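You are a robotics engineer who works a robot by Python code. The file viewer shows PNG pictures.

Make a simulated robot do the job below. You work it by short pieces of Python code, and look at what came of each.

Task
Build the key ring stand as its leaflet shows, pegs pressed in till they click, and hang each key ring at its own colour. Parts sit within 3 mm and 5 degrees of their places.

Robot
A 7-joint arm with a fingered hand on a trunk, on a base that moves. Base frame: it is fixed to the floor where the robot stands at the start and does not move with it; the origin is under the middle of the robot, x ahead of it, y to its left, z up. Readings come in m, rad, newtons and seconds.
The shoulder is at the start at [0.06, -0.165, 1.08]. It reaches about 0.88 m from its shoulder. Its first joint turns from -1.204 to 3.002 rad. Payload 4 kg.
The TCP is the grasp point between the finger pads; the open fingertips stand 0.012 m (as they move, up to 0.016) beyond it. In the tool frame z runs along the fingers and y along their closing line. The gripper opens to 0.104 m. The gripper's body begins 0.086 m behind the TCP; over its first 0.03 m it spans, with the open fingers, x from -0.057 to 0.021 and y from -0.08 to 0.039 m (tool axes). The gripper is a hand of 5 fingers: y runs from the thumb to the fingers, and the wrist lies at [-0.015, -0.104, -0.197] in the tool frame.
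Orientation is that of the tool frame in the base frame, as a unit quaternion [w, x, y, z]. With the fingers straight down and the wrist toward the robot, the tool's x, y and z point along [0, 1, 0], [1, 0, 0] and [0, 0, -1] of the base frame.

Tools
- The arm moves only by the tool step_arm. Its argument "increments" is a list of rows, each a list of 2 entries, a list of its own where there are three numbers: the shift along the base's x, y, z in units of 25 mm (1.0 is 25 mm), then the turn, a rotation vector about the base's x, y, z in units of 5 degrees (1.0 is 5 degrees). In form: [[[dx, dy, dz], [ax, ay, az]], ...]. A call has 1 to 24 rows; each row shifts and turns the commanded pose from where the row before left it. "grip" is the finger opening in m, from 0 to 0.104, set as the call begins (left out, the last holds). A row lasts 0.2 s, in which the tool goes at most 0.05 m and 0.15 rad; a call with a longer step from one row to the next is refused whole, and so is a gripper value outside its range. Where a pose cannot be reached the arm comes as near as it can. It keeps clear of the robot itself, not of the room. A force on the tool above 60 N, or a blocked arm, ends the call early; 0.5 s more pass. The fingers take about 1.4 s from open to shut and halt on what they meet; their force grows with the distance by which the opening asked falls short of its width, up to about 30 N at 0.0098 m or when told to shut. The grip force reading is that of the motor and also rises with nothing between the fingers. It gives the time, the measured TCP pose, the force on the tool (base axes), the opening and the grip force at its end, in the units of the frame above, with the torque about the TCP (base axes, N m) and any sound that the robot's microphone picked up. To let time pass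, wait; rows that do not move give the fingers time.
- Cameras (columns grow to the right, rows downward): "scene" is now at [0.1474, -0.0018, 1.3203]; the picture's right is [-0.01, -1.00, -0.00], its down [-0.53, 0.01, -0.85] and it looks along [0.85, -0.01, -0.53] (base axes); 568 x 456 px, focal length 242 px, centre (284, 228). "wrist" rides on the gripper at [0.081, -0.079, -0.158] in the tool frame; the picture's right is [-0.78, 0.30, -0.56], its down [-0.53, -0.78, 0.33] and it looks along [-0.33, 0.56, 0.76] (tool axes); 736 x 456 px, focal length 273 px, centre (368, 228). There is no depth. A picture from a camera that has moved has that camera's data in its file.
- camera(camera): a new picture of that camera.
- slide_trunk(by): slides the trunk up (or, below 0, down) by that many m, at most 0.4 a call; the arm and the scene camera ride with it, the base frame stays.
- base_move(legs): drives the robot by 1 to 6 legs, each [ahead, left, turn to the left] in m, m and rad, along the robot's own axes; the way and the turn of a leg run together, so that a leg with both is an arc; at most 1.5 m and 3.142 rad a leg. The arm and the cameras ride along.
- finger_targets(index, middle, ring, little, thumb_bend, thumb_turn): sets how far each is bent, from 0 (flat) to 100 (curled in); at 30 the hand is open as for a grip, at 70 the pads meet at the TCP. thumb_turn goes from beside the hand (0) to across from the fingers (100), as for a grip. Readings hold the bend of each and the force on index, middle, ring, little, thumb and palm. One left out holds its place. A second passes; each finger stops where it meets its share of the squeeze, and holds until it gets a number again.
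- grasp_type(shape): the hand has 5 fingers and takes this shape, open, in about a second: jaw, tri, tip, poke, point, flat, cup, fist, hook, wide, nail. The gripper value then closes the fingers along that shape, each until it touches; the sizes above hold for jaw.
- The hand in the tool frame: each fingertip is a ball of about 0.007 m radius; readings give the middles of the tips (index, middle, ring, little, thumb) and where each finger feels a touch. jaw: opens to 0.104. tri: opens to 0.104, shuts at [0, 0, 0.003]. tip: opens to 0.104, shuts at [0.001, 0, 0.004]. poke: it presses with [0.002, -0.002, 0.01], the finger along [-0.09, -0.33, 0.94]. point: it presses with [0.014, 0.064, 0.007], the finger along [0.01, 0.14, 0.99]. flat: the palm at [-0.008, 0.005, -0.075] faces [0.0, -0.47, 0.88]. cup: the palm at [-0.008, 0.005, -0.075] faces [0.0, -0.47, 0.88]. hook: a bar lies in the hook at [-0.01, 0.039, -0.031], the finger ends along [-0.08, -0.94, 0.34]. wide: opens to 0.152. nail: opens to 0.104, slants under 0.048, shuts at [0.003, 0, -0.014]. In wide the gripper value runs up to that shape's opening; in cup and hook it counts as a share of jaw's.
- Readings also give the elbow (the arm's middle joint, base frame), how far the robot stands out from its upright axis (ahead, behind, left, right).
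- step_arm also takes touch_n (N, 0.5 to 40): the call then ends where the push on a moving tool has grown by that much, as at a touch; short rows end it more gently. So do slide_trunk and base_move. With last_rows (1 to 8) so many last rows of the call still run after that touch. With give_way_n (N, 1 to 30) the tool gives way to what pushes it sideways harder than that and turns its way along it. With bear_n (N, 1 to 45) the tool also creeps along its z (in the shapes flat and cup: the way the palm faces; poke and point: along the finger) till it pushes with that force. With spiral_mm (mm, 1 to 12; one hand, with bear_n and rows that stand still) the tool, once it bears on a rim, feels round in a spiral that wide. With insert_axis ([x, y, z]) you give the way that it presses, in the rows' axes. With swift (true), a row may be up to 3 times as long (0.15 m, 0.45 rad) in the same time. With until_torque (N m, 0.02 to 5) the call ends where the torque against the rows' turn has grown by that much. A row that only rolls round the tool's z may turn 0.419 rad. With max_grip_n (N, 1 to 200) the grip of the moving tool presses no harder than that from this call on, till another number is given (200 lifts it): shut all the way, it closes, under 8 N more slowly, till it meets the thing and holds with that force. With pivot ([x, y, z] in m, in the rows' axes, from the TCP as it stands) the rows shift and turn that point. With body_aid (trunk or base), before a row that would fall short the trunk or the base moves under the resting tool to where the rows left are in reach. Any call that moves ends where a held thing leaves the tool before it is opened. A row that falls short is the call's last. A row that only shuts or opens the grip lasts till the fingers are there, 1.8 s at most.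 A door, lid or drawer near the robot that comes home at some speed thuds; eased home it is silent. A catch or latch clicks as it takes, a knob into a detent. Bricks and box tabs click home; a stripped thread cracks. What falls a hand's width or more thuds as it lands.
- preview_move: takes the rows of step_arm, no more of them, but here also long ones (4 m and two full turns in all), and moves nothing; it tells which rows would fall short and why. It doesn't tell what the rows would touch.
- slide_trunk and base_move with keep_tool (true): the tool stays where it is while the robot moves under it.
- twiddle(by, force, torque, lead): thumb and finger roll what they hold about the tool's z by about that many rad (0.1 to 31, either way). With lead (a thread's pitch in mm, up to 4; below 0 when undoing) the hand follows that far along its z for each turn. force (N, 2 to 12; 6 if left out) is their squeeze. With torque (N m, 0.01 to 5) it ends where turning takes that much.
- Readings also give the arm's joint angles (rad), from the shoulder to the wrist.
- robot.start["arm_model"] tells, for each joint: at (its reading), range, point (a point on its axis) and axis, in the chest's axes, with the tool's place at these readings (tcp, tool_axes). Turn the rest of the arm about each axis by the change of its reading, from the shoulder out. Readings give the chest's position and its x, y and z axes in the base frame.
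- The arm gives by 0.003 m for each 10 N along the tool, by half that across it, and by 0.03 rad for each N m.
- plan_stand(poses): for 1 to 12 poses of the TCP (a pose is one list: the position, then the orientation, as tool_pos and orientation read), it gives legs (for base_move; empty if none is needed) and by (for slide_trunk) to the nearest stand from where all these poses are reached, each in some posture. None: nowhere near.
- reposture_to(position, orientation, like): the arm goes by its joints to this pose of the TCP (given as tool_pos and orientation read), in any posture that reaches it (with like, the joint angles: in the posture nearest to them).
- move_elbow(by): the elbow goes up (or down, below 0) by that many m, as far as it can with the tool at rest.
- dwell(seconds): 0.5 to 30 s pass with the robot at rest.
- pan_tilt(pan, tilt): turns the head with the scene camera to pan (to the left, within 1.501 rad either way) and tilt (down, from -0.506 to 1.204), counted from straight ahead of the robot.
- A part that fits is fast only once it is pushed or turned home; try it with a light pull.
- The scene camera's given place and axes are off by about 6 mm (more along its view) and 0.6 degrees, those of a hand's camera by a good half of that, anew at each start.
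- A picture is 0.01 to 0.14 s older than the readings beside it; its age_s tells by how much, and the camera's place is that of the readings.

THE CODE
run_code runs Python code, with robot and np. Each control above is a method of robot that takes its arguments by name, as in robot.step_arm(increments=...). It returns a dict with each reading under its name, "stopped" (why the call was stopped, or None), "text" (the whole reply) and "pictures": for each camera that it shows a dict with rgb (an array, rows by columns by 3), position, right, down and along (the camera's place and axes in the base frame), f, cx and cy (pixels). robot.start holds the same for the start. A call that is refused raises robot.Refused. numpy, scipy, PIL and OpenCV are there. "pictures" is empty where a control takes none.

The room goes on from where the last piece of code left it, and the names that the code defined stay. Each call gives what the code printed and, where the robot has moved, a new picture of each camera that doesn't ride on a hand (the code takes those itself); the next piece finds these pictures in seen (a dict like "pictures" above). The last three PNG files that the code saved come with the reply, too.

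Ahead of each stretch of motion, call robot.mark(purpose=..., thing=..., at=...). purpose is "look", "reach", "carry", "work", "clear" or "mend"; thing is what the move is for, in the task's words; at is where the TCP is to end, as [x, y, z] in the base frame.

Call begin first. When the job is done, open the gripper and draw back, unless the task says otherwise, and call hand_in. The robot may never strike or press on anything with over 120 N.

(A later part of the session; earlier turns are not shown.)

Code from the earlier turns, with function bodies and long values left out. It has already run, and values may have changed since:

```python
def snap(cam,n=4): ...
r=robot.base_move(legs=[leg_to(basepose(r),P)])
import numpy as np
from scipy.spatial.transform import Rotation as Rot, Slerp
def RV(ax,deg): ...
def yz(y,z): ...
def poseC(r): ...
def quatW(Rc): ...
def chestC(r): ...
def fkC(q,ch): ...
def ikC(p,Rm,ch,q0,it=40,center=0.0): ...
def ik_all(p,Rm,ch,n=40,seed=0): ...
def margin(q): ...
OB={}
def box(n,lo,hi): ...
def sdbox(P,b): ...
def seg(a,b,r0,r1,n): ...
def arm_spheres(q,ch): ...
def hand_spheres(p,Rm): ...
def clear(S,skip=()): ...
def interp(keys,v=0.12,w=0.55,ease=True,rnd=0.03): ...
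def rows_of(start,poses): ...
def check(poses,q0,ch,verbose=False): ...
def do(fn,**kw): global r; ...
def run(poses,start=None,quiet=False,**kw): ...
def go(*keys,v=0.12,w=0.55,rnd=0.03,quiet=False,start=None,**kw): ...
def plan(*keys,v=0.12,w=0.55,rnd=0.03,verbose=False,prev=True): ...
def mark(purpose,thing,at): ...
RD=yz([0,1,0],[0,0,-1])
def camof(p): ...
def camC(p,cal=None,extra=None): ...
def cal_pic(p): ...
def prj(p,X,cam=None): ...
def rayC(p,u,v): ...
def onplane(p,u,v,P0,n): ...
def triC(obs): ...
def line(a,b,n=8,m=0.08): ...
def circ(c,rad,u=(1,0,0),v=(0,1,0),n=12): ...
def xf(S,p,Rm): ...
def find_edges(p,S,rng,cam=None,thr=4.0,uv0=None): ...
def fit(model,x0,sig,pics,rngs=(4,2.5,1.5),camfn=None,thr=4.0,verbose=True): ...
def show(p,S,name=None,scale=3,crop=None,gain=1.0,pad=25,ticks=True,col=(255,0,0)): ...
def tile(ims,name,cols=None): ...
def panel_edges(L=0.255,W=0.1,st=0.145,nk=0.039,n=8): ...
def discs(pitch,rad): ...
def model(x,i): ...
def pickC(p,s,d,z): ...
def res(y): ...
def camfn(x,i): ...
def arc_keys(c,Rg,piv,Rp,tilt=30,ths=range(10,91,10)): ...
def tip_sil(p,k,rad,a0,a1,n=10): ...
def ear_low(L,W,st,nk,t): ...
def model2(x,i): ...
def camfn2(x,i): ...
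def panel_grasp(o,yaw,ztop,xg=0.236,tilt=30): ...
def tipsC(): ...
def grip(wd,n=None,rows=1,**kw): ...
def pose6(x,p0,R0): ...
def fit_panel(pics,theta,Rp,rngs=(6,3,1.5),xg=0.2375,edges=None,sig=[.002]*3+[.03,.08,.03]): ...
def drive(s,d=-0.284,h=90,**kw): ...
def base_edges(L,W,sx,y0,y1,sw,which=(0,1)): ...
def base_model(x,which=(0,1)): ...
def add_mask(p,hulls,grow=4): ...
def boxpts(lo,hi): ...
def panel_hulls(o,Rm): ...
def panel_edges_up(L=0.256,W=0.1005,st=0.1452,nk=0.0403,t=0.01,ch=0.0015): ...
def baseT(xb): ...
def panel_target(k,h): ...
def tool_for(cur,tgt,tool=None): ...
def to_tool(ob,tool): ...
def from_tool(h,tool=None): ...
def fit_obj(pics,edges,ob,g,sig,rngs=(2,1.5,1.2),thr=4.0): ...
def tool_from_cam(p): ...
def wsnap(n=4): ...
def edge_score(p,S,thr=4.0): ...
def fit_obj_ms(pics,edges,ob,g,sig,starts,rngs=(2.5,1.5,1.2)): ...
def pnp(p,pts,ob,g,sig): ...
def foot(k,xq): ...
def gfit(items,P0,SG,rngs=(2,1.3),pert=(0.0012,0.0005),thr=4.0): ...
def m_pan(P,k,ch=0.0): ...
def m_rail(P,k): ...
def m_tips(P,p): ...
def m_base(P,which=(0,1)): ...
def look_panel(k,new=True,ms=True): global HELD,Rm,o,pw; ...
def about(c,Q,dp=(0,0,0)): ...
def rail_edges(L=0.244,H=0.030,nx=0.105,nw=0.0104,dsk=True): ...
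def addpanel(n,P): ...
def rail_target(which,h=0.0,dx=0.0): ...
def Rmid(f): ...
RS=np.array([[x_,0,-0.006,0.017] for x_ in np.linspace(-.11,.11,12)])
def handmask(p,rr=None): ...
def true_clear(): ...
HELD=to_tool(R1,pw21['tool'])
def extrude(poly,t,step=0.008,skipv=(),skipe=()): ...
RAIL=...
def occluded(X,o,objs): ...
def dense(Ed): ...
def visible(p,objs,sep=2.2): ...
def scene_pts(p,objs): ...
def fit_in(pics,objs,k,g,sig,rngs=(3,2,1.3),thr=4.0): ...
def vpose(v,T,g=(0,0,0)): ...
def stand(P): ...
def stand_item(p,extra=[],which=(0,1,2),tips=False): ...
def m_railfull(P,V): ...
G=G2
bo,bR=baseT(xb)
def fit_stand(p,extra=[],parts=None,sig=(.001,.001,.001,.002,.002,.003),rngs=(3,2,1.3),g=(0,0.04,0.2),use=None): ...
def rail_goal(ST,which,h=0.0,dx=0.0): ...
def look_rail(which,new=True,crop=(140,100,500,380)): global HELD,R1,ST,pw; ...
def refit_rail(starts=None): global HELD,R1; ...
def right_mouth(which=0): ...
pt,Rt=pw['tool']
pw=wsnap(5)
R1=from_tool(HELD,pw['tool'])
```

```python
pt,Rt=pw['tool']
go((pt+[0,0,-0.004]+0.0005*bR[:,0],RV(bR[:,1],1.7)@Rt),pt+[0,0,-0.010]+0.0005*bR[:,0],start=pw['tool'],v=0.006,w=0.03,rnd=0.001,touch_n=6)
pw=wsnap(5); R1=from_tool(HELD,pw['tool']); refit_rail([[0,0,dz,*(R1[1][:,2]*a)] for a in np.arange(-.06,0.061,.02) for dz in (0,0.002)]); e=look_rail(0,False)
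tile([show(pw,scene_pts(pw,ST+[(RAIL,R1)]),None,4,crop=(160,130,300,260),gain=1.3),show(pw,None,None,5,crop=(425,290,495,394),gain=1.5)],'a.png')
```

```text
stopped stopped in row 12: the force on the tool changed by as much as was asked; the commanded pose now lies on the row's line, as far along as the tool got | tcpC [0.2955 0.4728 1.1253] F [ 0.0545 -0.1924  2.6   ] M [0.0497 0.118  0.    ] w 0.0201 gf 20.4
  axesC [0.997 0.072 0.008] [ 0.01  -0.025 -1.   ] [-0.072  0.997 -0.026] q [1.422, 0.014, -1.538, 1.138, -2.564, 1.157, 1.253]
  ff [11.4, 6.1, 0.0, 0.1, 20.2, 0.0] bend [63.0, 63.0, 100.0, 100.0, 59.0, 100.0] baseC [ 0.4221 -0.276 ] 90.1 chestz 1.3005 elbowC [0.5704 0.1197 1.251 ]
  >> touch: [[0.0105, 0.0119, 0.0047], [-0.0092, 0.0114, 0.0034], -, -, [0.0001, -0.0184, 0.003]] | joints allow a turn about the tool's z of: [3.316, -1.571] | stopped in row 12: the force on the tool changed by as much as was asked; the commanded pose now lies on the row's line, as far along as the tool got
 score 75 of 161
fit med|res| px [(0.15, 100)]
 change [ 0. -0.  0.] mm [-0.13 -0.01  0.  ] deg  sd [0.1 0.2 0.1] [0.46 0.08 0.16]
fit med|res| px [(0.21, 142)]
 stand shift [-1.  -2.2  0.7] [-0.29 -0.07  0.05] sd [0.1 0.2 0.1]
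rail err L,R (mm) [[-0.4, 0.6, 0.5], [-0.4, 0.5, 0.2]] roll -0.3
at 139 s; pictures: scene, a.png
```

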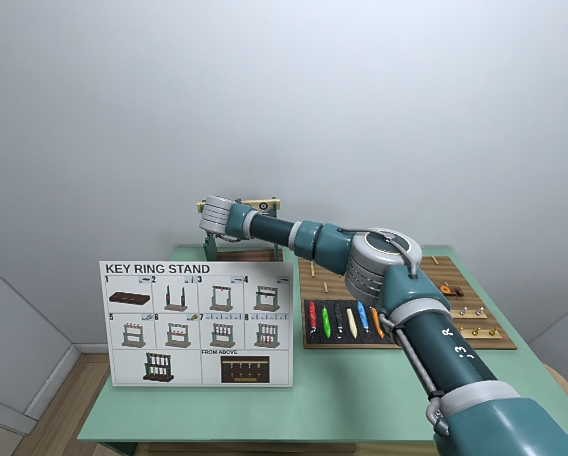

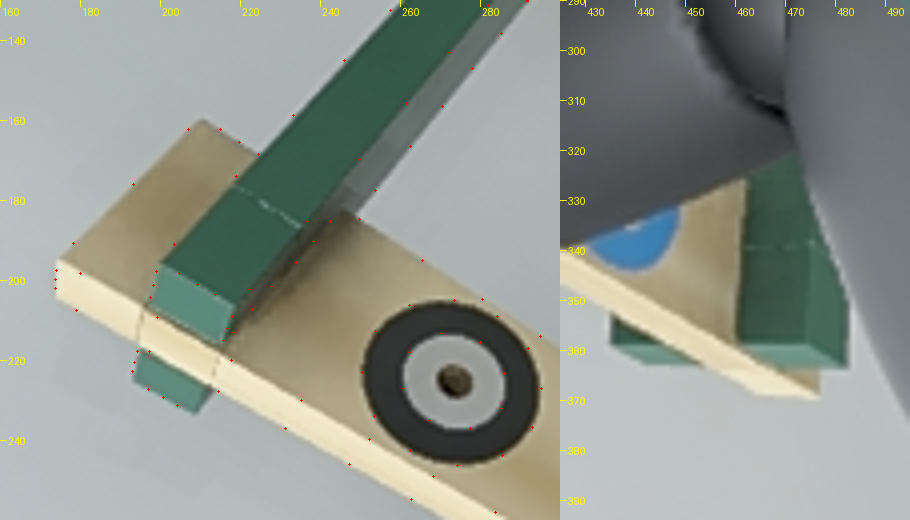

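```python
TOP=(R1[0].copy(),R1[1].copy()); pw22=pw
STAND=stand(G)+[(RAIL,rail_goal(stand(G),0))]
T_=STAND[3][1]; OB['toprail']=(T_[0]+T_[1]@np.array([0,0,-.006]),T_[1],np.array([.122,.015,.006]))
box('tray',[0.48,0.165,0.88],[1.03,0.5,0.91]); box('counter',[0,-0.012,0.86],[1.075,0.57,0.881])
R2=(np.array([0.8604,0.3484,0.9095]),RV([0,0,1],-5.06))
pt,Rt=poseC(r); Rg2=R2[1]@RD; pg2=R2[0]+[0,0,-0.001]
rv=Rot.from_matrix(Rg2@Rt.T).as_rotvec(); hax=Rt@np.array([0,0.6,0.8]); ang=np.linalg.norm(rv); axr=rv/ang
if axr@hax>0: axr=-axr; ang=2*np.pi-ang
Rb=lambda f: Rot.from_rotvec(axr*ang*f).as_matrix()@Rt
R_up=RV(bR[:,0],-12)@Rt
k1=[(pt-0.028*bR[:,1],RV(bR[:,0],-6)@Rt),(pt+[0.02,-0.04,0.05],R_up),(np.array([0.52,0.41,1.19]),Rb(0.05)),(np.array([0.68,0.38,1.12]),Rb(0.5)),(pg2+[-0.02,0,0.08],Rg2),(pg2+[0,0,0.03],Rg2)]
ps=plan(*k1,v=0.15,w=0.65); q=check(ps,r['joint angles'],chestC(r))
ch=chestC(r)
Rs=RV([0,0,1],-90)@RD; ps_=np.array([0.70,0.003,0.892])
q=check(interp([(pg2+[0,0,.03],Rg2),(pg2,Rg2),(pg2+[0,0,.08],Rg2),(ps_+[0,0.03,.1],Rs),(ps_,Rs)]),q,ch)
Rh=RV([0,0,1],-10)@yz([0,0,-1],[-1,0,0]); ph=np.array([0.708,-0.036,0.887])
q=check(interp([(ps_,Rs),(ps_+[0,0,.04],Rs),(ph+[0.03,-0.02,0.07],RV([0,1,0],45)@Rs),(ph+[0.07,-0.02,0.0],Rh),(ph,Rh)]),q,ch,True)
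```

```text
check: n 36 arm (0.05, 'leaflet', 0) hand (0.044, 'leaflet', 0) ikerr 0.0002 jmargin 0.27 q end [ 1.51  1.09 -2.01  1.23 -1.7   0.47 -2.73] elbow [ 0.879 -0.043  1.281]
preview: every row is in reach
fingertips at the last pose, as now bent (base frame): [[1.214, -0.22, 0.934], [1.232, -0.226, 0.934], [1.24, -0.252, 1.004], [1.25, -0.257, 1.009], [1.208, -0.26, 0.935]]
check: n 36 arm (0.05, 'leaflet', 0) hand (0.044, 'leaflet', 0) ikerr 0.0002 jmargin 0.27 q end [ 1.51  1.09 -2.01  1.23 -1.7   0.47 -2.73] elbow [ 0.879 -0.043  1.281]
check: n 27 arm (0.132, 'pegs', 1) hand (0.076, 'counter', 26) ikerr 0.0002 jmargin 0.07 q end [ 1.3   1.06 -2.17  2.34 -2.35  1.76 -0.06] elbow [ 0.876 -0.046  1.241]
0 [0.7   0.003 0.897] [ 1.3   1.07 -2.16  2.35 -2.35  1.77 -0.07] 0.0001 (0.168, 'counter') (0.081, 'counter')
1 [0.7   0.003 0.91 ] [ 1.33  1.09 -2.15  2.39 -2.33  1.8  -0.08] 0.0001 (0.182, 'counter') (0.094, 'counter')
2 [0.702 0.    0.926] [ 1.37  1.16 -2.13  2.43 -2.31  1.79 -0.13] 0.0001 (0.201, 'counter') (0.109, 'counter')
3 [ 0.705 -0.005  0.935] [ 1.38  1.27 -2.1   2.47 -2.31  1.72 -0.22] 0.0002 (0.217, 'counter') (0.117, 'counter')
4 [ 0.711 -0.014  0.939] [ 1.31  1.43 -1.99  2.5  -2.31  1.61 -0.36] 0.0005 (0.229, 'counter') (0.118, 'counter')
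5 [ 0.716 -0.022  0.943] [ 1.32  1.57 -1.97  2.5  -2.28  1.47 -0.5 ] 0.0005 (0.238, 'counter') (0.117, 'counter')
6 [ 0.721 -0.03   0.946] [ 1.33  1.7  -1.96  2.49 -2.21  1.35 -0.64] 0.0004 (0.245, 'counter') (0.116, 'counter')
7 [ 0.726 -0.038  0.949] [ 1.33  1.81 -1.94  2.46 -2.11  1.23 -0.81] 0.0001 (0.249, 'counter') (0.115, 'counter')
8 [ 0.732 -0.046  0.953] [ 1.33  1.9  -1.93  2.42 -1.98  1.13 -0.98] 0.0001 (0.251, 'counter') (0.114, 'counter')
9 [ 0.737 -0.052  0.953] [ 1.33  1.96 -1.94  2.36 -1.83  1.05 -1.15] 0.0 (0.248, 'counter') (0.109, 'counter')
10 [ 0.742 -0.056  0.949] [ 1.33  1.99 -1.96  2.28 -1.67  0.97 -1.32] 0.0 (0.236, 'counter') (0.099, 'counter')
11 [ 0.748 -0.056  0.94 ] [ 1.33  1.98 -2.01  2.18 -1.51  0.9  -1.49] 0.0 (0.22, 'counter') (0.085, 'counter')
12 [ 0.753 -0.056  0.931] [ 1.33  1.96 -2.07  2.08 -1.32  0.85 -1.67] 0.0 (0.2, 'counter') (0.07, 'counter')
13 [ 0.758 -0.056  0.922] [ 1.34  1.93 -2.14  1.98 -1.11  0.83 -1.86] 0.0 (0.179, 'counter') (0.057, 'counter')
14 [ 0.764 -0.056  0.912] [ 1.35  1.87 -2.22  1.86 -0.88  0.83 -2.08] 0.0 (0.157, 'counter') (0.045, 'counter')
15 [ 0.769 -0.056  0.903] [ 1.32  1.8  -2.29  1.74 -0.62  0.85 -2.3 ] 0.0001 (0.135, 'counter') (0.038, 'counter')
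16 [ 0.772 -0.055  0.894] [ 1.22  1.7  -2.31  1.63 -0.34  0.9  -2.52] 0.0001 (0.114, 'counter') (0.035, 'counter')
17 [ 0.765 -0.053  0.889] [ 1.09  1.63 -2.26  1.59 -0.18  0.93 -2.63] 0.0001 (0.101, 'counter') (0.033, 'counter')
18 [ 0.748 -0.047  0.887] [ 1.    1.6  -2.18  1.62 -0.15  0.89 -2.64] 0.0001 (0.094, 'counter') (0.028, 'counter')
19 [ 0.726 -0.041  0.887] [ 0.94  1.59 -2.11  1.68 -0.16  0.83 -2.62] 0.0001 (0.09, 'counter') (0.022, 'counter')
20 [ 0.713 -0.037  0.887] [ 0.9   1.59 -2.07  1.72 -0.16  0.79 -2.6 ] 0.0001 (0.088, 'counter') (0.018, 'counter')
21 [ 0.708 -0.036  0.887] [ 0.88  1.58 -2.04  1.73 -0.17  0.77 -2.6 ] 0.0001 (0.087, 'counter') (0.017, 'counter')
check: n 22 arm (0.087, 'counter', 21) hand (0.017, 'counter', 21) ikerr 0.0005 jmargin 0.01 q end [ 0.88  1.58 -2.04  1.73 -0.17  0.77 -2.6 ] elbow [ 0.927 -0.212  1.285]
at 139 s; pictures: scene
```

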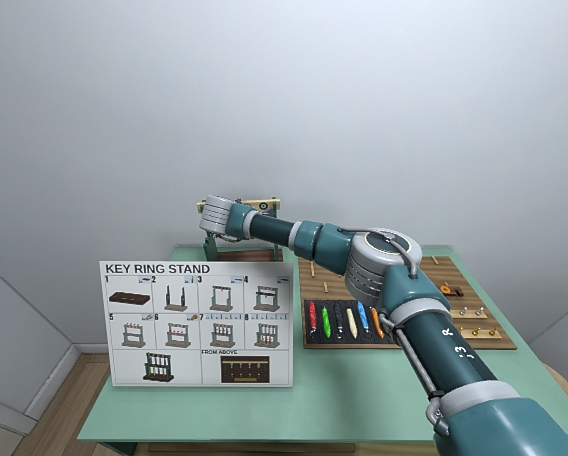

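```python
mark('clear','the top rail',[0.52,0.41,1.19])
grip(0.052)
ps=interp([poseC(r)]+k1[:5],0.15,0.65)
run(ps[:10],quiet=True); print(r['stopped'],true_clear())
mark('reach','the lower rail',pg2)
run(ps[10:],start=ps[9])
pw23=wsnap(5); ps23=snap('scene',4)
R2=fit_in([pw23],[(RAIL,R2)],0,[0,0,0],[.002,.002,.0007,.002,.002,.01]); print(R2[0])
tile([show(pw23,scene_pts(pw23,[(RAIL,R2)]),None,2.4,crop=(130,180,560,456),gain=1.3),show(ps23,scene_pts(ps23,STAND),None,4,crop=(185,180,300,275))],'a.png')
```

```text
stopped None | tcpC [0.296  0.4714 1.1259] F [-0.069  -0.1234  0.    ] M [-0.0096 -0.0027 -0.02  ] w 0.0511 gf 0.0
  axesC [0.998 0.069 0.011] [ 0.013 -0.028 -1.   ] [-0.069  0.997 -0.029] q [1.422, 0.016, -1.538, 1.145, -2.562, 1.162, 1.253]
  ff [0.1, 0.0, 0.0, 0.0, 0.0, 0.1] bend [50.0, 51.0, 96.0, 96.0, 52.0, 100.0] baseC [ 0.4221 -0.276 ] 90.1 chestz 1.3012 elbowC [0.5705 0.1173 1.2513]
  >> mean force: [-0.05, -0.2, 0.74] | joints allow a turn about the tool's z of: [3.316, -1.571]
None ((0.119, 'leaflet'), (0.066, 'leaflet'))
stopped None | tcpC [0.8402 0.3499 0.9866] F [ 0.1798  0.4666 -0.5   ] M [-0.0605 -0.0067 -0.03  ] w 0.0516 gf 0.1
  axesC [-0.996  0.088  0.008] [ 0.088  0.996 -0.003] [-0.008 -0.003 -1.   ] q [1.511, 1.14, -1.843, 1.361, -1.827, 0.644, -2.648]
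  ff [0.0, 0.0, 0.1, 0.1, 0.0, 0.0] bend [50.0, 50.0, 95.0, 96.0, 52.0, 100.0] baseC [ 0.4221 -0.276 ] 90.1 chestz 1.3037 elbowC [ 0.8881 -0.0572  1.2855]
  >> joints allow a turn about the tool's z of: [2.269, 0.0]
fit med|res| px [(0.25, 121)]
 change [-0.7 -0.3  0.7] mm [ 0.03 -0.03  0.07] deg  sd [0.1 0.1 0.3] [0.11 0.1  0.07]
[0.8597 0.3481 0.9102]
at 149 s; pictures: scene, a.png
```

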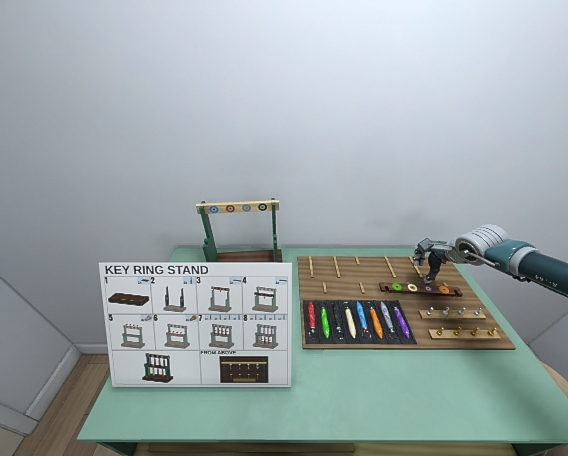

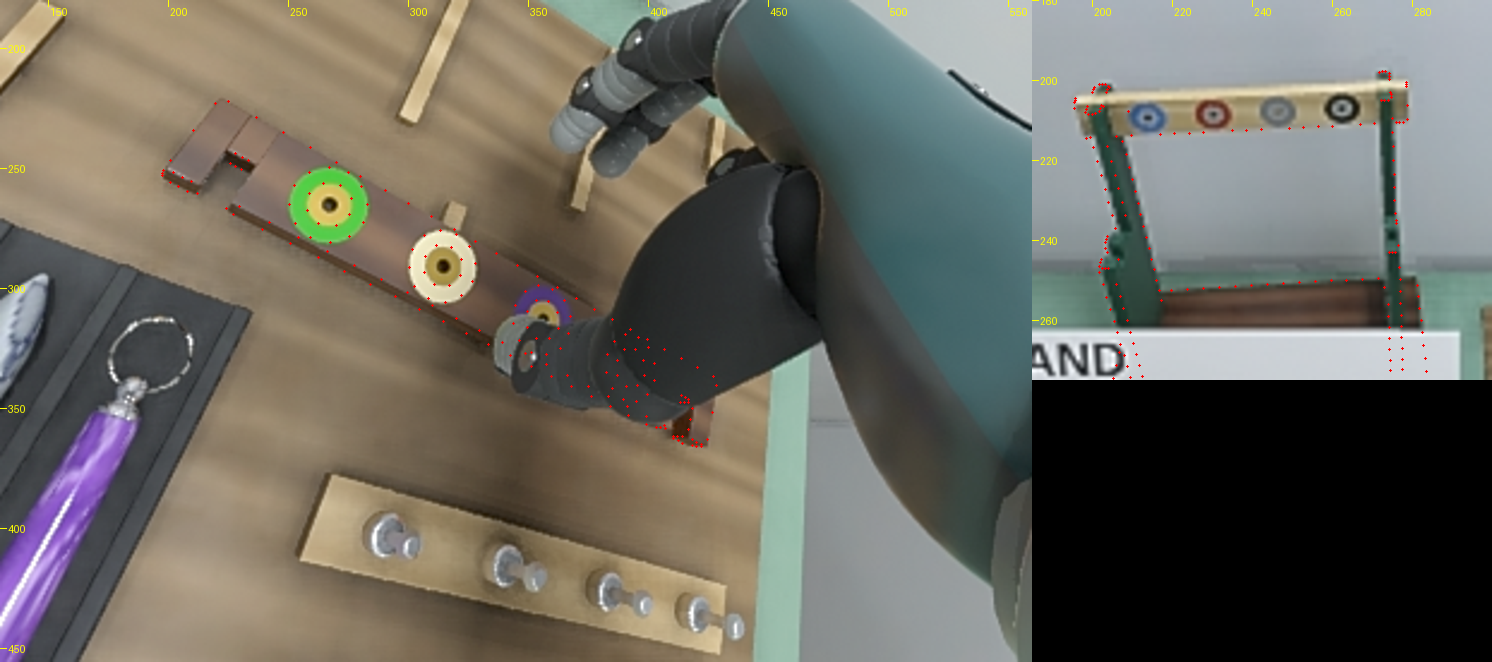

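```python
Rg2=RV([0,0,1],-1.5)@R2[1]@RD; pg2=R2[0]+R2[1]@np.array([0.003,0.002,0]); pg2[2]=0.9092
go((pg2+[0,0,0.022],Rg2),start=pw23['tool'],v=0.1,rnd=0.02,quiet=True)
pw24=wsnap(4); R2=fit_in([pw24],[(RAIL,R2)],0,[0,0,0],[.002,.002,.001,.002,.002,.01]); print(R2[0])
pg2=R2[0]+R2[1]@np.array([0.003,0.002,0]); pg2[2]=(R2[0][2]+0.9097)/2-0.0008
go((pg2,Rg2),start=pw24['tool'],v=0.04,rnd=0.005,touch_n=4)
assert not r['stopped']
grip(0.0,20,rows=3)
pw=wsnap(4); R1=R2; V=RAIL['E'][visible(pw,[(RAIL,R1)])[0]]
R1=fit_obj_ms([pw],V,R1,[0,0,-.005],[.001]*3+[.02]*3,[[0,dy,0,0,0,a] for a in np.arange(-.06,.061,.02) for dy in (-.002,0,.002)]); HELD=to_tool(R1,pw['tool']); print(R1[0],'tips',((pw['tips'][[0,1,4]]-HELD[0])@HELD[1]).round(4).tolist())
Rset=(np.array([0.85,0.0,0.893]),RV([0,0,1],-90))
Ts=tool_for(R1,Rset,pw['tool']); pt,Rt=pw['tool']
mark('carry','the lower rail',Ts[0])
ps=plan((pt+[0,0,0.05],Rt),(np.array([0.86,0.27,0.99]),RV([0,0,1],-20)@Rt),(np.array([0.85,0.06,0.99]),Ts[1]),(Ts[0]+[0,0.0,0.035],Ts[1]),v=0.15)
```

```text
fit med|res| px [(0.22, 144)]
 change [-0.3  0.1 -0.6] mm [ 0.04 -0.   -0.04] deg  sd [0.1 0.1 0.2] [0.11 0.09 0.05]
[0.8594 0.3482 0.9096]
stopped None | tcpC [0.8629 0.3488 0.9077] F [ 0.2197 -0.0418 -0.2   ] M [ 0.0082 -0.0289  0.01  ] w 0.0516 gf 0.0
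  axesC [-0.994  0.113 -0.003] [ 0.113  0.994 -0.006] [ 0.002 -0.006 -1.   ] q [1.377, 1.059, -1.908, 1.185, -1.784, 0.459, -2.674]
  ff [0.0, 0.1, 0.0, 0.0, 0.0, 0.1] bend [50.0, 50.0, 95.0, 96.0, 52.0, 100.0] baseC [ 0.4221 -0.276 ] 90.1 chestz 1.3034 elbowC [ 0.8744 -0.0406  1.2629]
  >> joints allow a turn about the tool's z of: [0.0, 0.0]
stopped None | tcpC [0.8632 0.3487 0.908 ] F [-0.1089  0.3849 -0.4   ] M [-0.0054  0.0192 -0.01  ] w 0.0227 gf 20.7
  axesC [-0.994  0.113 -0.003] [ 0.113  0.994 -0.006] [ 0.002 -0.006 -1.   ] q [1.377, 1.061, -1.908, 1.185, -1.785, 0.457, -2.672]
  ff [10.2, 8.5, 0.0, 0.1, 18.5, 0.1] bend [62.0, 62.0, 98.0, 99.0, 59.0, 100.0] baseC [ 0.4221 -0.276 ] 90.0 chestz 1.3034 elbowC [ 0.8744 -0.0406  1.2629]
  >> mean force: [0.08, -0.04, 0.03] | touch: [[0.0092, 0.0132, 0.0041], [-0.0082, 0.0131, 0.0028], -, -, [-0.0006, -0.017, 0.0026]] | joints allow a turn about the tool's z of: [0.0, 0.0]
 score 101 of 209
[0.8597 0.347  0.9093] tips [[-0.0039, 0.0198, -0.0046], [0.0128, 0.02, -0.0041], [0.0035, -0.0208, -0.0032]]
check: n 21 arm (0.123, 'pegs', 0) hand (0.067, 'pegs', 0) ikerr 0.0001 jmargin 0.23 q end [ 1.32  1.63 -2.02  2.28 -2.48  1.54 -0.63] elbow [ 0.932 -0.22   1.293]
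preview: every row is in reach
fingertips at the last pose, as now bent (base frame): [[1.133, -0.571, 0.924], [1.129, -0.588, 0.925], [1.101, -0.596, 0.988], [1.096, -0.607, 0.994], [1.093, -0.568, 0.925]]
at 154 s; pictures: scene
```

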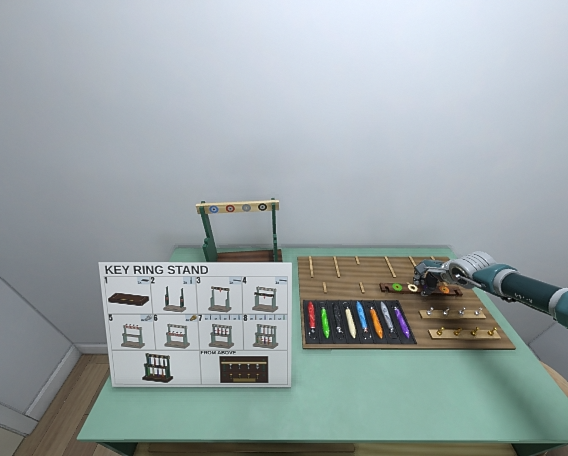

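```python
i=[k for k,p in enumerate(ps) if p[0][1]<0.13][0]
run(ps[:i+1],start=poseC(r),quiet=True); pw25=wsnap(6)
run(ps[i+1:],start=ps[i])
pw=wsnap(5); pw26=pw; R1=from_tool(HELD,pw['tool']); V=RAIL['E'][visible(pw,[(RAIL,R1)])[0]]
R1=fit_obj_ms([pw],V,R1,[0,0,-.005],[.001]*3+[.02]*3,[[0,0,0,0,0,a] for a in np.arange(-.04,.041,.02)]); HELD=to_tool(R1,pw['tool']); print(R1[0],R1[1],'tips',((pw['tips'][[0,1,4]]-HELD[0])@HELD[1]).round(4).tolist())
ed=line([0.7,-0.0155,0.881],[1.07,-0.0165,0.881],30)
tile([show(pw25,None,None,2.2,crop=(60,60,340,330),gain=1.2),show(pw,np.r_[xf(V,*R1),ed],None,2,crop=(130,100,560,456),gain=1.2)],'a.png')
```

```text
stopped None | tcpC [ 0.8517 -0.0042  0.9272] F [-0.0563 -0.5356 -0.6   ] M [-0.0056 -0.0536  0.01  ] w 0.0213 gf 19.8
  axesC [0.04  0.999 0.007] [ 0.999 -0.04  -0.013] [-0.012  0.007 -1.   ] q [1.244, 1.63, -1.936, 2.295, -2.475, 1.559, -0.625]
  ff [10.8, 7.8, 0.1, 0.0, 18.6, 0.1] bend [62.0, 62.0, 100.0, 100.0, 59.0, 100.0] baseC [ 0.4221 -0.276 ] 90.1 chestz 1.2987 elbowC [ 0.9277 -0.2217  1.2906]
  >> touch: [[0.009, 0.0133, 0.0038], [-0.0081, 0.0127, 0.0031], -, -, [0.0011, -0.017, 0.003]] | joints allow a turn about the tool's z of: [4.363, -3.316]
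 score 95 of 209
[ 0.8498 -0.0011  0.9286] [[-0.0263  0.9996 -0.0032]
 [-0.9996 -0.0263  0.0102]
 [ 0.0102  0.0035  0.9999]] tips [[-0.0034, 0.02, -0.0041], [0.0128, 0.0194, -0.0033], [0.0035, -0.0193, -0.0025]]
at 160 s; pictures: scene, a.png
```

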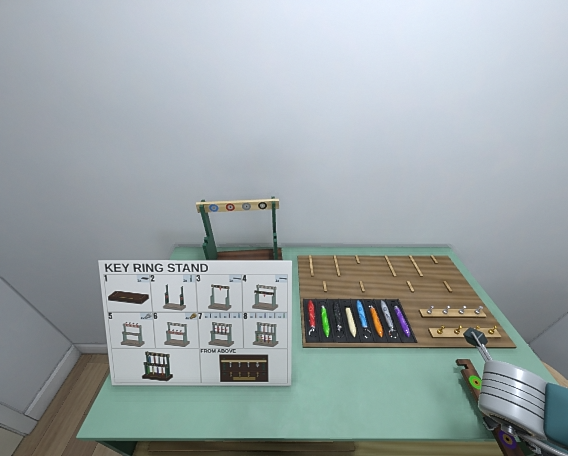

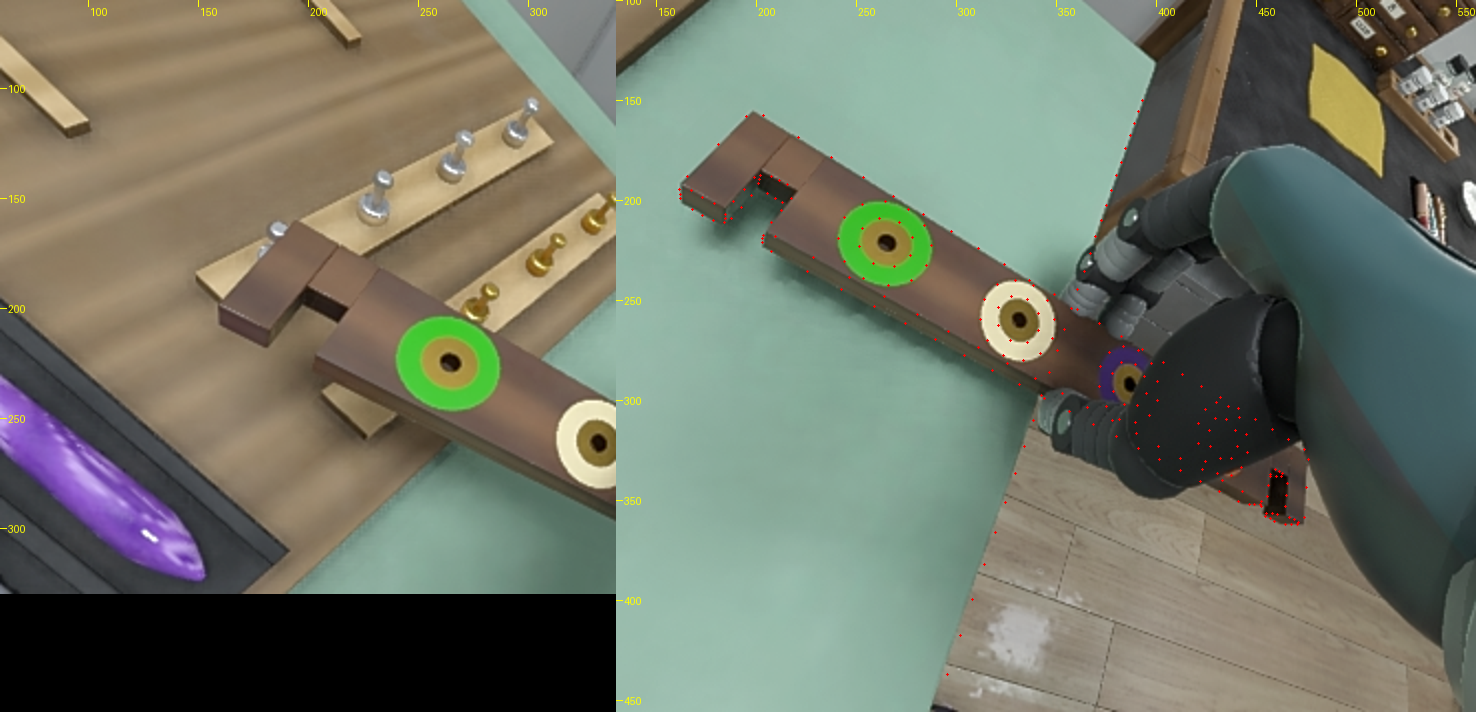

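```python
xe,sd=fit(lambda x,i:line([0.72,x[0],0.881],[1.06,x[1],0.881],40),[-0.012,-0.015],[.005,.005],[pw],rngs=(4,2,1.3)); print(xe,sd)
de=np.interp(0.85,[0.72,1.06],xe); print(de)
Rset=(np.array([0.85,de+0.017,0.893]),RV([0,0,1],-90))
go(tool_for(R1,(Rset[0]+[0,0,0.008],Rset[1]),pw['tool']),start=pw['tool'],v=0.04,rnd=0.005,quiet=True)
pt,Rt=poseC(r)
go(pt-[0,0,0.014],v=0.012,rnd=0.001,touch_n=2.5)
pw=wsnap(5); R1=from_tool(HELD,pw['tool'])
R1=fit_obj_ms([pw],V,R1,[0,0,-.005],[.001]*3+[.02]*3,[[0,0,0,b,0,a] for a in (-.02,0,.02) for b in (-.02,0,.02)]); print(R1[0],R1[1])
show(pw,np.r_[xf(V,*R1),line([0.72,xe[0],0.881],[1.06,xe[1],0.881],40)],'a.png',2.5,crop=(130,130,500,400),gain=1.2)
```

```text
fit med|res| px [(0.08, 27)]
[-0.0133 -0.0172] [0.0002 0.0003]
-0.014827365266392847
stopped stopped in row 6: the force on the tool changed by as much as was asked; the commanded pose now lies on the row's line, as far along as the tool got | tcpC [ 0.8534 -0.0001  0.8922] F [-0.0671  0.6046  0.2   ] M [-0.0261 -0.0178 -0.02  ] w 0.0216 gf 20.1
  axesC [0.013 1.    0.011] [ 1.    -0.012 -0.014] [-0.014  0.011 -1.   ] q [1.178, 1.564, -1.977, 2.222, -2.541, 1.477, -0.569]
  ff [11.4, 8.3, 0.1, 0.0, 19.8, 0.1] bend [63.0, 62.0, 100.0, 100.0, 59.0, 100.0] baseC [ 0.4221 -0.276 ] 90.1 chestz 1.2987 elbowC [ 0.9264 -0.2014  1.284 ]
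  >> touch: [[0.0095, 0.0118, 0.0042], [-0.0088, 0.0127, 0.0045], -, -, [-0.0005, -0.017, 0.0033]] | joints allow a turn about the tool's z of: [6.283, -0.349] | stopped in row 6: the force on the tool changed by as much as was asked; the commanded pose now lies on the row's line, as far along as the tool got
 score 97 of 209
[0.8515 0.0024 0.8931] [[ 0.0398  0.9991 -0.0128]
 [-0.9992  0.0398  0.0012]
 [ 0.0017  0.0127  0.9999]]
at 163 s; pictures: scene, a.png
```

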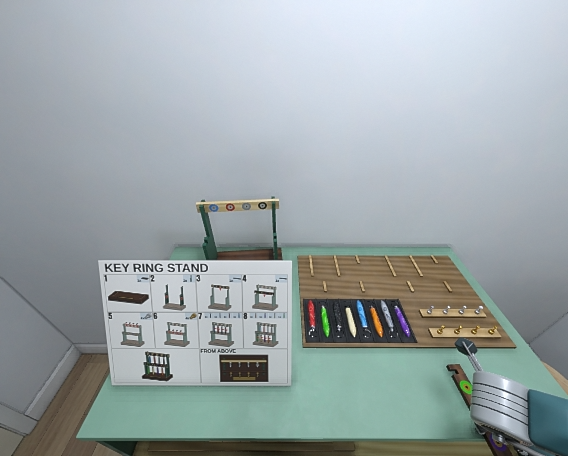

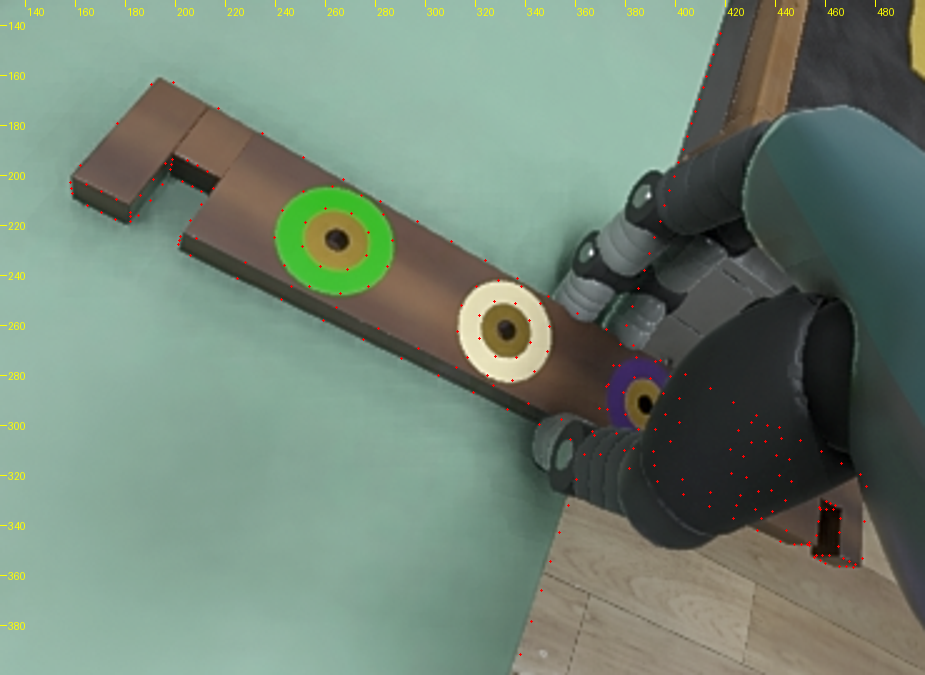

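```python
grip(0.046)
pt,Rt=poseC(r)
def regrasp(R1):
    Rh=R1[1]@RV([0,0,1],-9)@yz([0,0,-1],[0,-1,0]); return R1[0]+R1[1]@np.array([0.040,0.004,-0.0068])-0.004*Rh[:,2],Rh
R1=(R1[0],RV([0,0,1],-87.8)); ph,Rh=regrasp(R1); print(ph,Rh.T)
mark('reach','the lower rail',ph)
ps=plan((pt+[0,0,0.03],Rt),(ph+[0.035,-0.012,0.055],RV([0,1,0],45)@Rt),(ph+[0.055,-0.014,0.015],RV([0,1,0],-12)@Rh),(ph-0.04*Rh[:,2],Rh),v=0.1,w=0.5,rnd=0.015)
TS=np.array([[0.009,0.03,0.004,0.008],[-0.009,0.03,0.004,0.008],[0.009,0.045,-0.025,0.01],[0.01,0.035,-0.06,0.014],[0,-0.03,0.003,0.009]])
OB['rail']=(R1[0]-[0,0,.006],R1[1],np.array([.122,.015,.006]))
print([clear(np.c_[TS[:,:3]@Q.T+p,TS[:,3]]) for p,Q in ps[2:]]); OB.pop('rail')
```

```text
stopped None | tcpC [ 0.8534 -0.0001  0.8923] F [-0.4248  0.3994  0.    ] M [0. 0. 0.] w 0.0454 gf 0.1
  axesC [0.013 1.    0.011] [ 1.    -0.012 -0.014] [-0.014  0.011 -1.   ] q [1.178, 1.564, -1.977, 2.224, -2.541, 1.477, -0.569]
  ff [0.1, 0.1, 0.0, 0.0, 0.1, 0.0] bend [52.0, 52.0, 96.0, 97.0, 52.0, 100.0] baseC [ 0.4221 -0.276 ] 90.1 chestz 1.2987 elbowC [ 0.9264 -0.2014  1.284 ]
  >> mean force: [0.06, -0.08, 0.31] | joints allow a turn about the tool's z of: [6.283, -0.349]
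[ 0.861  -0.0379  0.8863] [[ 0.1184  0.993   0.    ]
 [ 0.      0.     -1.    ]
 [-0.993   0.1184  0.    ]]
check: n 19 arm (0.086, 'counter', 18) hand (0.019, 'counter', 18) ikerr 0.0001 jmargin 0.24 q end [ 0.81  1.43 -2.06  0.95 -0.05  1.42 -2.76] elbow [ 0.925 -0.178  1.245]
preview: every row is in reach
fingertips at the last pose, as now bent (base frame): [[1.149, -0.616, 0.856], [1.142, -0.632, 0.856], [1.191, -0.67, 0.893], [1.193, -0.683, 0.894], [1.147, -0.625, 0.917]]
[(0.023, 'rail'), (0.026, 'rail'), (0.028, 'counter'), (0.027, 'counter'), (0.028, 'counter'), (0.03, 'counter'), (0.033, 'counter'), (0.036, 'counter'), (0.034, 'counter'), (0.029, 'counter'), (0.025, 'counter'), (0.023, 'counter'), (0.022, 'counter'), (0.022, 'counter'), (0.019, 'counter'), (0.015, 'counter'), (0.014, 'counter')]
at 165 s; pictures: scene
```

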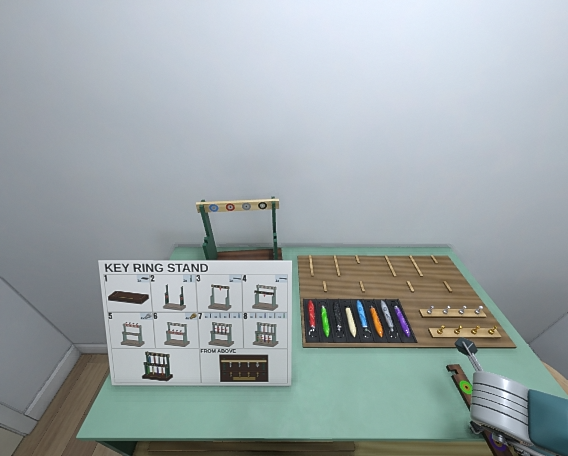

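```python
run(ps,grip=0.04)
pw=wsnap(5)
R1=fit_in([pw],[(RAIL,R1)],0,[0,0,0],[.002,.002,.001,.002,.002,.03],rngs=(6,4,2,1.3)); print(R1[0],R1[1][:,0])
xe2,sd=fit(lambda x,i:line([0.6,x[0],0.881],[0.82,x[0]-0.0025,0.881],30),[-0.012],[.005],[pw],rngs=(4,2,1.3)); print(xe2)
show(pw,np.r_[scene_pts(pw,[(RAIL,R1)]),line([0.6,xe2[0],0.881],[0.95,xe2[0]-0.004,0.881],30)],'a.png',2.5,crop=(130,130,500,400),gain=1.3)
```

```text
stopped None | tcpC [ 0.9014 -0.0439  0.8866] F [-0.6191 -0.383   0.    ] M [-0.0109  0.0385 -0.02  ] w 0.0404 gf 0.0
  axesC [0.12  0.993 0.001] [-0.001  0.001 -1.   ] [-0.993  0.12   0.001] q [1.101, 1.414, -2.445, 0.967, 0.052, 1.417, -2.819]
  ff [0.0, 0.1, 0.1, 0.0, 0.0, 0.1] bend [55.0, 55.0, 95.0, 96.0, 54.0, 100.0] baseC [ 0.4221 -0.276 ] 90.0 chestz 1.2954 elbowC [ 0.9224 -0.1628  1.2498]
  >> joints allow a turn about the tool's z of: [0.873, -0.175]
fit med|res| px [(0.33, 98)]
 change [-3.7  0.4  0. ] mm [-0.03 -0.01 -0.12] deg  sd [0.6 0.2 0.2] [0.1  0.11 0.32]
[0.8477 0.0029 0.8931] [ 0.0363 -0.9993  0.0005]
fit med|res| px [(0.13, 29)]
[-0.0107]
at 170 s; pictures: scene, a.png
```

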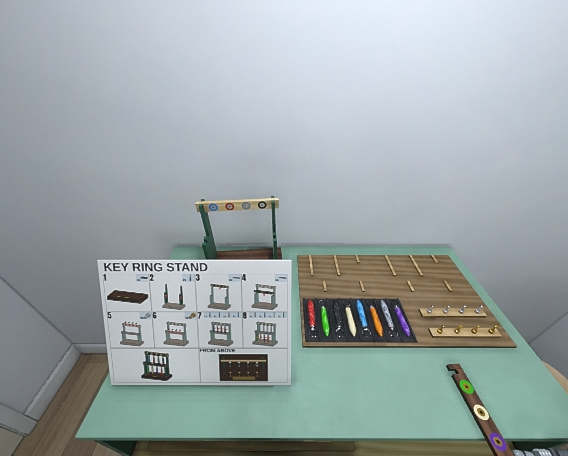

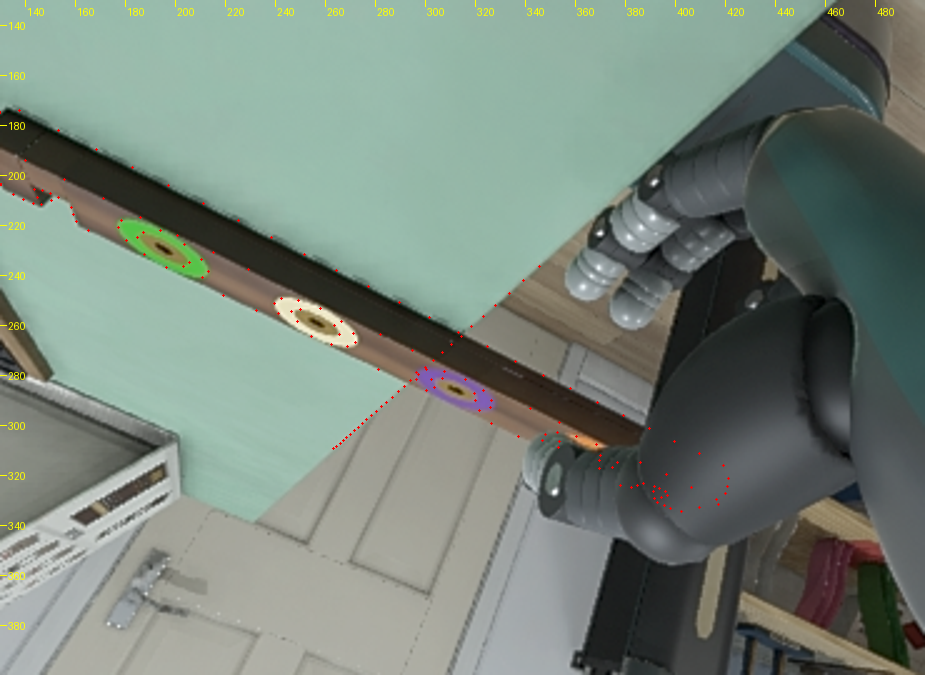

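```python
R1=(R1[0]+[0.001,0,0],R1[1]); ph,Rh=regrasp(R1)
go((ph,Rh),start=pw['tool'],v=0.04,rnd=0.005,touch_n=3)
assert not r['stopped']
grip(0.0,20,rows=4); print(r['fingertips'])
pw=wsnap(5); V=RAIL['E'][visible(pw,[(RAIL,R1)])[0]]
R1=fit_obj_ms([pw],V,R1,[0.04,0,-.005],[.0015]*3+[.03]*3,[[0,0,dz,a,b,0] for a in (-.04,-.02,0,.02,.04) for b in (-.1,0,.1) for dz in (-.001,.001)]); HELD=to_tool(R1,pw['tool']); print(R1[0],R1[1],'tips',((pw['tips'][[0,1,4]]-HELD[0])@HELD[1]).round(4).tolist())
show(pw,scene_pts(pw,[(RAIL,R1)]),'a.png',2.5,crop=(90,100,500,400),gain=1.3)
```

```text
stopped None | tcpC [ 0.8591 -0.0365  0.8851] F [ 0.8805  0.5609 -0.2   ] M [ 0.0111  0.0343 -0.01  ] w 0.0404 gf 0.1
  axesC [0.118 0.993 0.001] [-0.004  0.002 -1.   ] [-0.993  0.118  0.004] q [1.098, 1.496, -2.304, 1.18, -0.089, 1.265, -2.721]
  ff [0.0, 0.1, 0.0, 0.0, 0.1, 0.0] bend [55.0, 55.0, 95.0, 96.0, 54.0, 100.0] baseC [ 0.4221 -0.276 ] 90.1 chestz 1.2955 elbowC [ 0.9246 -0.1883  1.2649]
  >> joints allow a turn about the tool's z of: [1.047, -0.175]
stopped None | tcpC [ 0.8592 -0.0362  0.8851] F [ 0.1507 -0.1652 -0.1   ] M [ 0.0261  0.0178 -0.01  ] w 0.0077 gf 20.0
  axesC [0.12  0.993 0.002] [-0.002  0.002 -1.   ] [-0.993  0.12   0.002] q [1.098, 1.496, -2.304, 1.18, -0.089, 1.264, -2.723]
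  ff [8.8, 9.2, 0.1, 0.1, 17.9, 0.0] bend [69.0, 69.0, 100.0, 100.0, 65.0, 100.0] baseC [ 0.4221 -0.276 ] 90.1 chestz 1.2955 elbowC [ 0.9249 -0.1867  1.2676]
  >> mean force: [-0.09, 0.02, -0.07] | touch: [[0.0084, 0.0041, 0.0032], [-0.0089, 0.0036, 0.0028], -, -, [-0.0005, -0.0086, 0.0021]] | joints allow a turn about the tool's z of: [1.047, -0.175]
[[0.0082, 0.009, 0.0039], [-0.0085, 0.0076, 0.0031], [-0.0232, -0.0065, -0.0626], [-0.0355, -0.0067, -0.0687], [0.0001, -0.013, 0.0016]]
 score 57 of 160
[0.8497 0.0027 0.8942] [[ 0.0465  0.9978  0.047 ]
 [-0.9989  0.0462  0.0063]
 [ 0.0041 -0.0472  0.9989]] tips [[0.0319, 0.0048, -0.0165], [0.0485, 0.0028, -0.0152], [0.0404, 0.0048, 0.0055]]
at 174 s; pictures: scene, a.png
```

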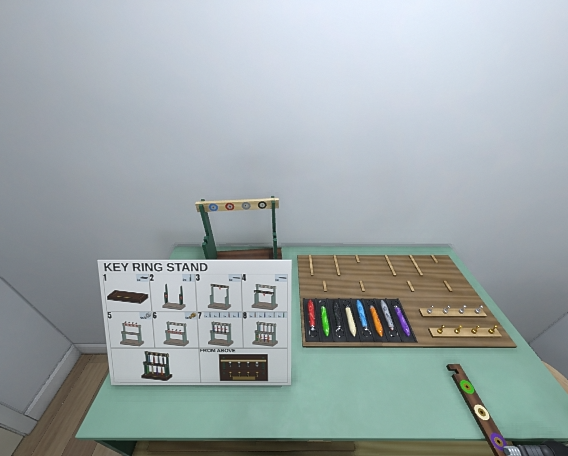

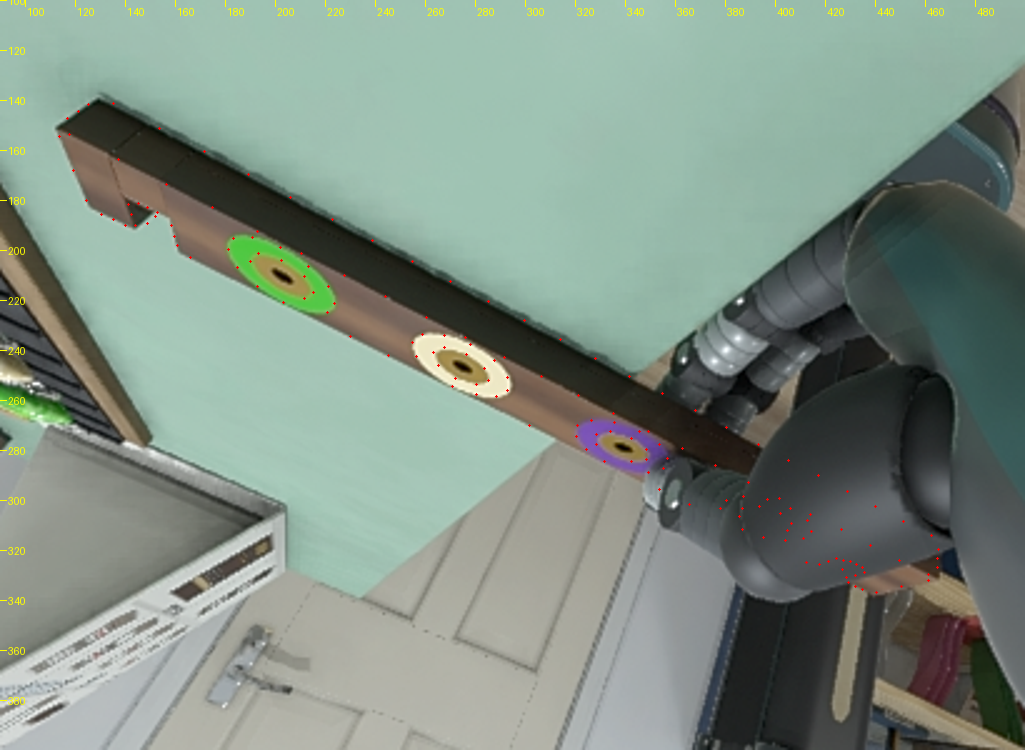

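```python
pt,Rt=pw['tool']; Tp=tool_for(R1,rail_goal(STAND,1,0.042),pw['tool']); print(Tp)
mark('carry','the lower rail',Tp[0]-[0,0,0.042])
sl=Slerp([0,1],Rot.from_matrix([Rt,Tp[1]])); Rm_=lambda f: sl(f).as_matrix()
keys=[(pt+[0,0,0.06],Rt),(np.array([0.83,0.06,1.05]),Rm_(0.3)),(np.array([0.70,0.33,1.11]),Rm_(0.9)),(np.array([0.56,0.39,1.105]),Tp[1]),(Tp[0]+[0.04,-0.022,0.015],Tp[1]),(Tp[0]+[0,-0.004,0],Tp[1])]
ps=plan(*keys,v=0.14,w=0.55)
print([(clear(np.c_[RS[:,:3]@from_tool(HELD,p)[1].T+from_tool(HELD,p)[0],RS[:,3]])) for i,p in enumerate(ps[2::3])])
```

```text
(array([0.3392, 0.4246, 1.0827]), array([[-0.9818, -0.0854, -0.1698],
       [-0.0916,  0.9954,  0.0293],
       [ 0.1665,  0.0443, -0.985 ]]))
check: n 36 arm (0.079, 'leaflet', 35) hand (0.013, 'counter', 0) ikerr 0.0001 jmargin 0.32 q end [ 1.48  0.23 -1.51  1.19 -2.16  1.05 -2.08] elbow [0.648 0.114 1.267]
preview: every row is in reach
fingertips at the last pose, as now bent (base frame): [[0.729, -0.016, 1.08], [0.745, -0.02, 1.077], [0.767, -0.042, 1.14], [0.78, -0.045, 1.143], [0.733, -0.039, 1.08]]
[(0.041, 'counter'), (0.063, 'pegs'), (0.119, 'pegs'), (0.116, 'pegs'), (0.093, 'pegs'), (0.11, 'pegs'), (0.122, 'leaflet'), (0.088, 'PR0'), (0.042, 'PR0'), (0.033, 'PR0'), (0.025, 'PR0'), (0.01, 'PR0')]
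at 174 s; pictures: scene
```

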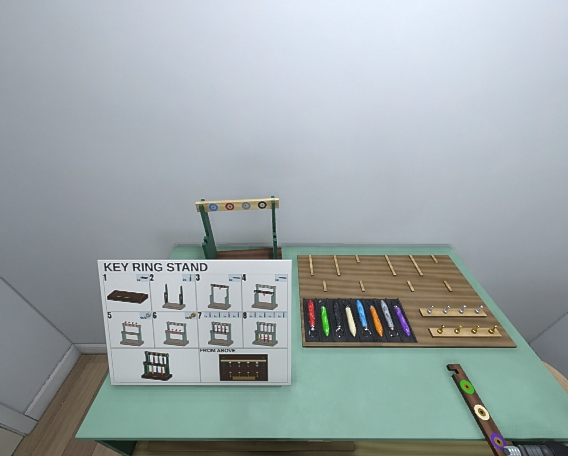

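```python
i=[k for k,p in enumerate(ps) if p[0][0]<0.62][0]
run(ps[:i+1],start=poseC(r))
pw=wsnap(5); R1=from_tool(HELD,pw['tool']); V=RAIL['E'][visible(pw,[(RAIL,R1)])[0]]
R1=fit_obj_ms([pw],V,R1,[0.04,0,-.005],[.0015]*3+[.03]*3,[[0,0,0,0,a,b] for a in (-.04,-.02,0,.02) for b in (-.03,0,.03)]); H2=to_tool(R1,pw['tool']); print(np.degrees(Rot.from_matrix(HELD[1].T@H2[1]).as_rotvec())); HELD=H2
Tp=tool_for(R1,rail_goal(STAND,1,0.040),pw['tool'])
go((np.array([0.54,0.39,1.105]),Tp[1]),(Tp[0]+[0.04,-0.022,0.015],Tp[1]),(Tp[0]+[0,-0.003,0],Tp[1]),start=pw['tool'],v=0.1); print(true_clear())
e=look_rail(1,crop=(90,100,520,420))
```

```text
stopped None | tcpC [0.6006 0.3736 1.1067] F [0.6736 0.1906 0.3   ] M [ 0.037  -0.0207  0.04  ] w 0.0068 gf 19.7
  axesC [-0.979 -0.05   0.199] [-0.049  0.999  0.009] [-0.199 -0.001 -0.98 ] q [1.471, 0.911, -1.431, 1.602, -1.916, 1.007, -2.363]
  ff [9.5, 8.5, 0.0, 0.0, 18.1, 0.0] bend [69.0, 70.0, 100.0, 100.0, 65.0, 100.0] baseC [ 0.4221 -0.276 ] 90.1 chestz 1.2989 elbowC [0.8478 0.0031 1.2774]
  >> touch: [[0.0082, 0.0037, 0.003], [-0.0091, 0.0039, 0.0034], -, -, [-0.001, -0.0081, 0.0015]] | joints allow a turn about the tool's z of: [2.443, -0.349]
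 score 67 of 166
[1.0696 0.4584 2.3917]
stopped None | tcpC [0.3376 0.425  1.082 ] F [-0.1507  0.1652 -0.3   ] M [-0.0249 -0.059  -0.01  ] w 0.0068 gf 20.4
  axesC [-0.973 -0.079  0.215] [-0.075  0.997  0.029] [-0.216  0.012 -0.976] q [1.491, 0.251, -1.513, 1.215, -2.115, 1.021, -2.054]
  ff [9.5, 8.3, 0.0, 0.0, 17.9, 0.1] bend [69.0, 70.0, 100.0, 100.0, 65.0, 100.0] baseC [ 0.4221 -0.276 ] 90.1 chestz 1.2964 elbowC [0.6541 0.1136 1.2664]
  >> touch: [[0.0095, 0.0048, 0.0036], [-0.0092, 0.004, 0.0028], -, -, [0.0006, -0.0075, 0.002]] | joints allow a turn about the tool's z of: [1.222, -0.524]
((0.082, 'leaflet'), (0.012, 'PR1'))
fit med|res| px [(0.23, 100)]
 change [ 0.1  0.2 -0.2] mm [-0.23 -0.36 -0.32] deg  sd [0.2 0.1 0.3] [0.31 0.2  0.1 ]
fit med|res| px [(0.29, 235)]
 stand shift [ 0.4 -0.7  0.6] [-0.15 -0.14 -0.02] sd [0.1 0.1 0.1]
rail err L,R (mm) [[-1.7, 0.2, 42.0], [-1.7, -0.9, 41.0]] roll 0.1
at 185 s; pictures: scene, a.png
```

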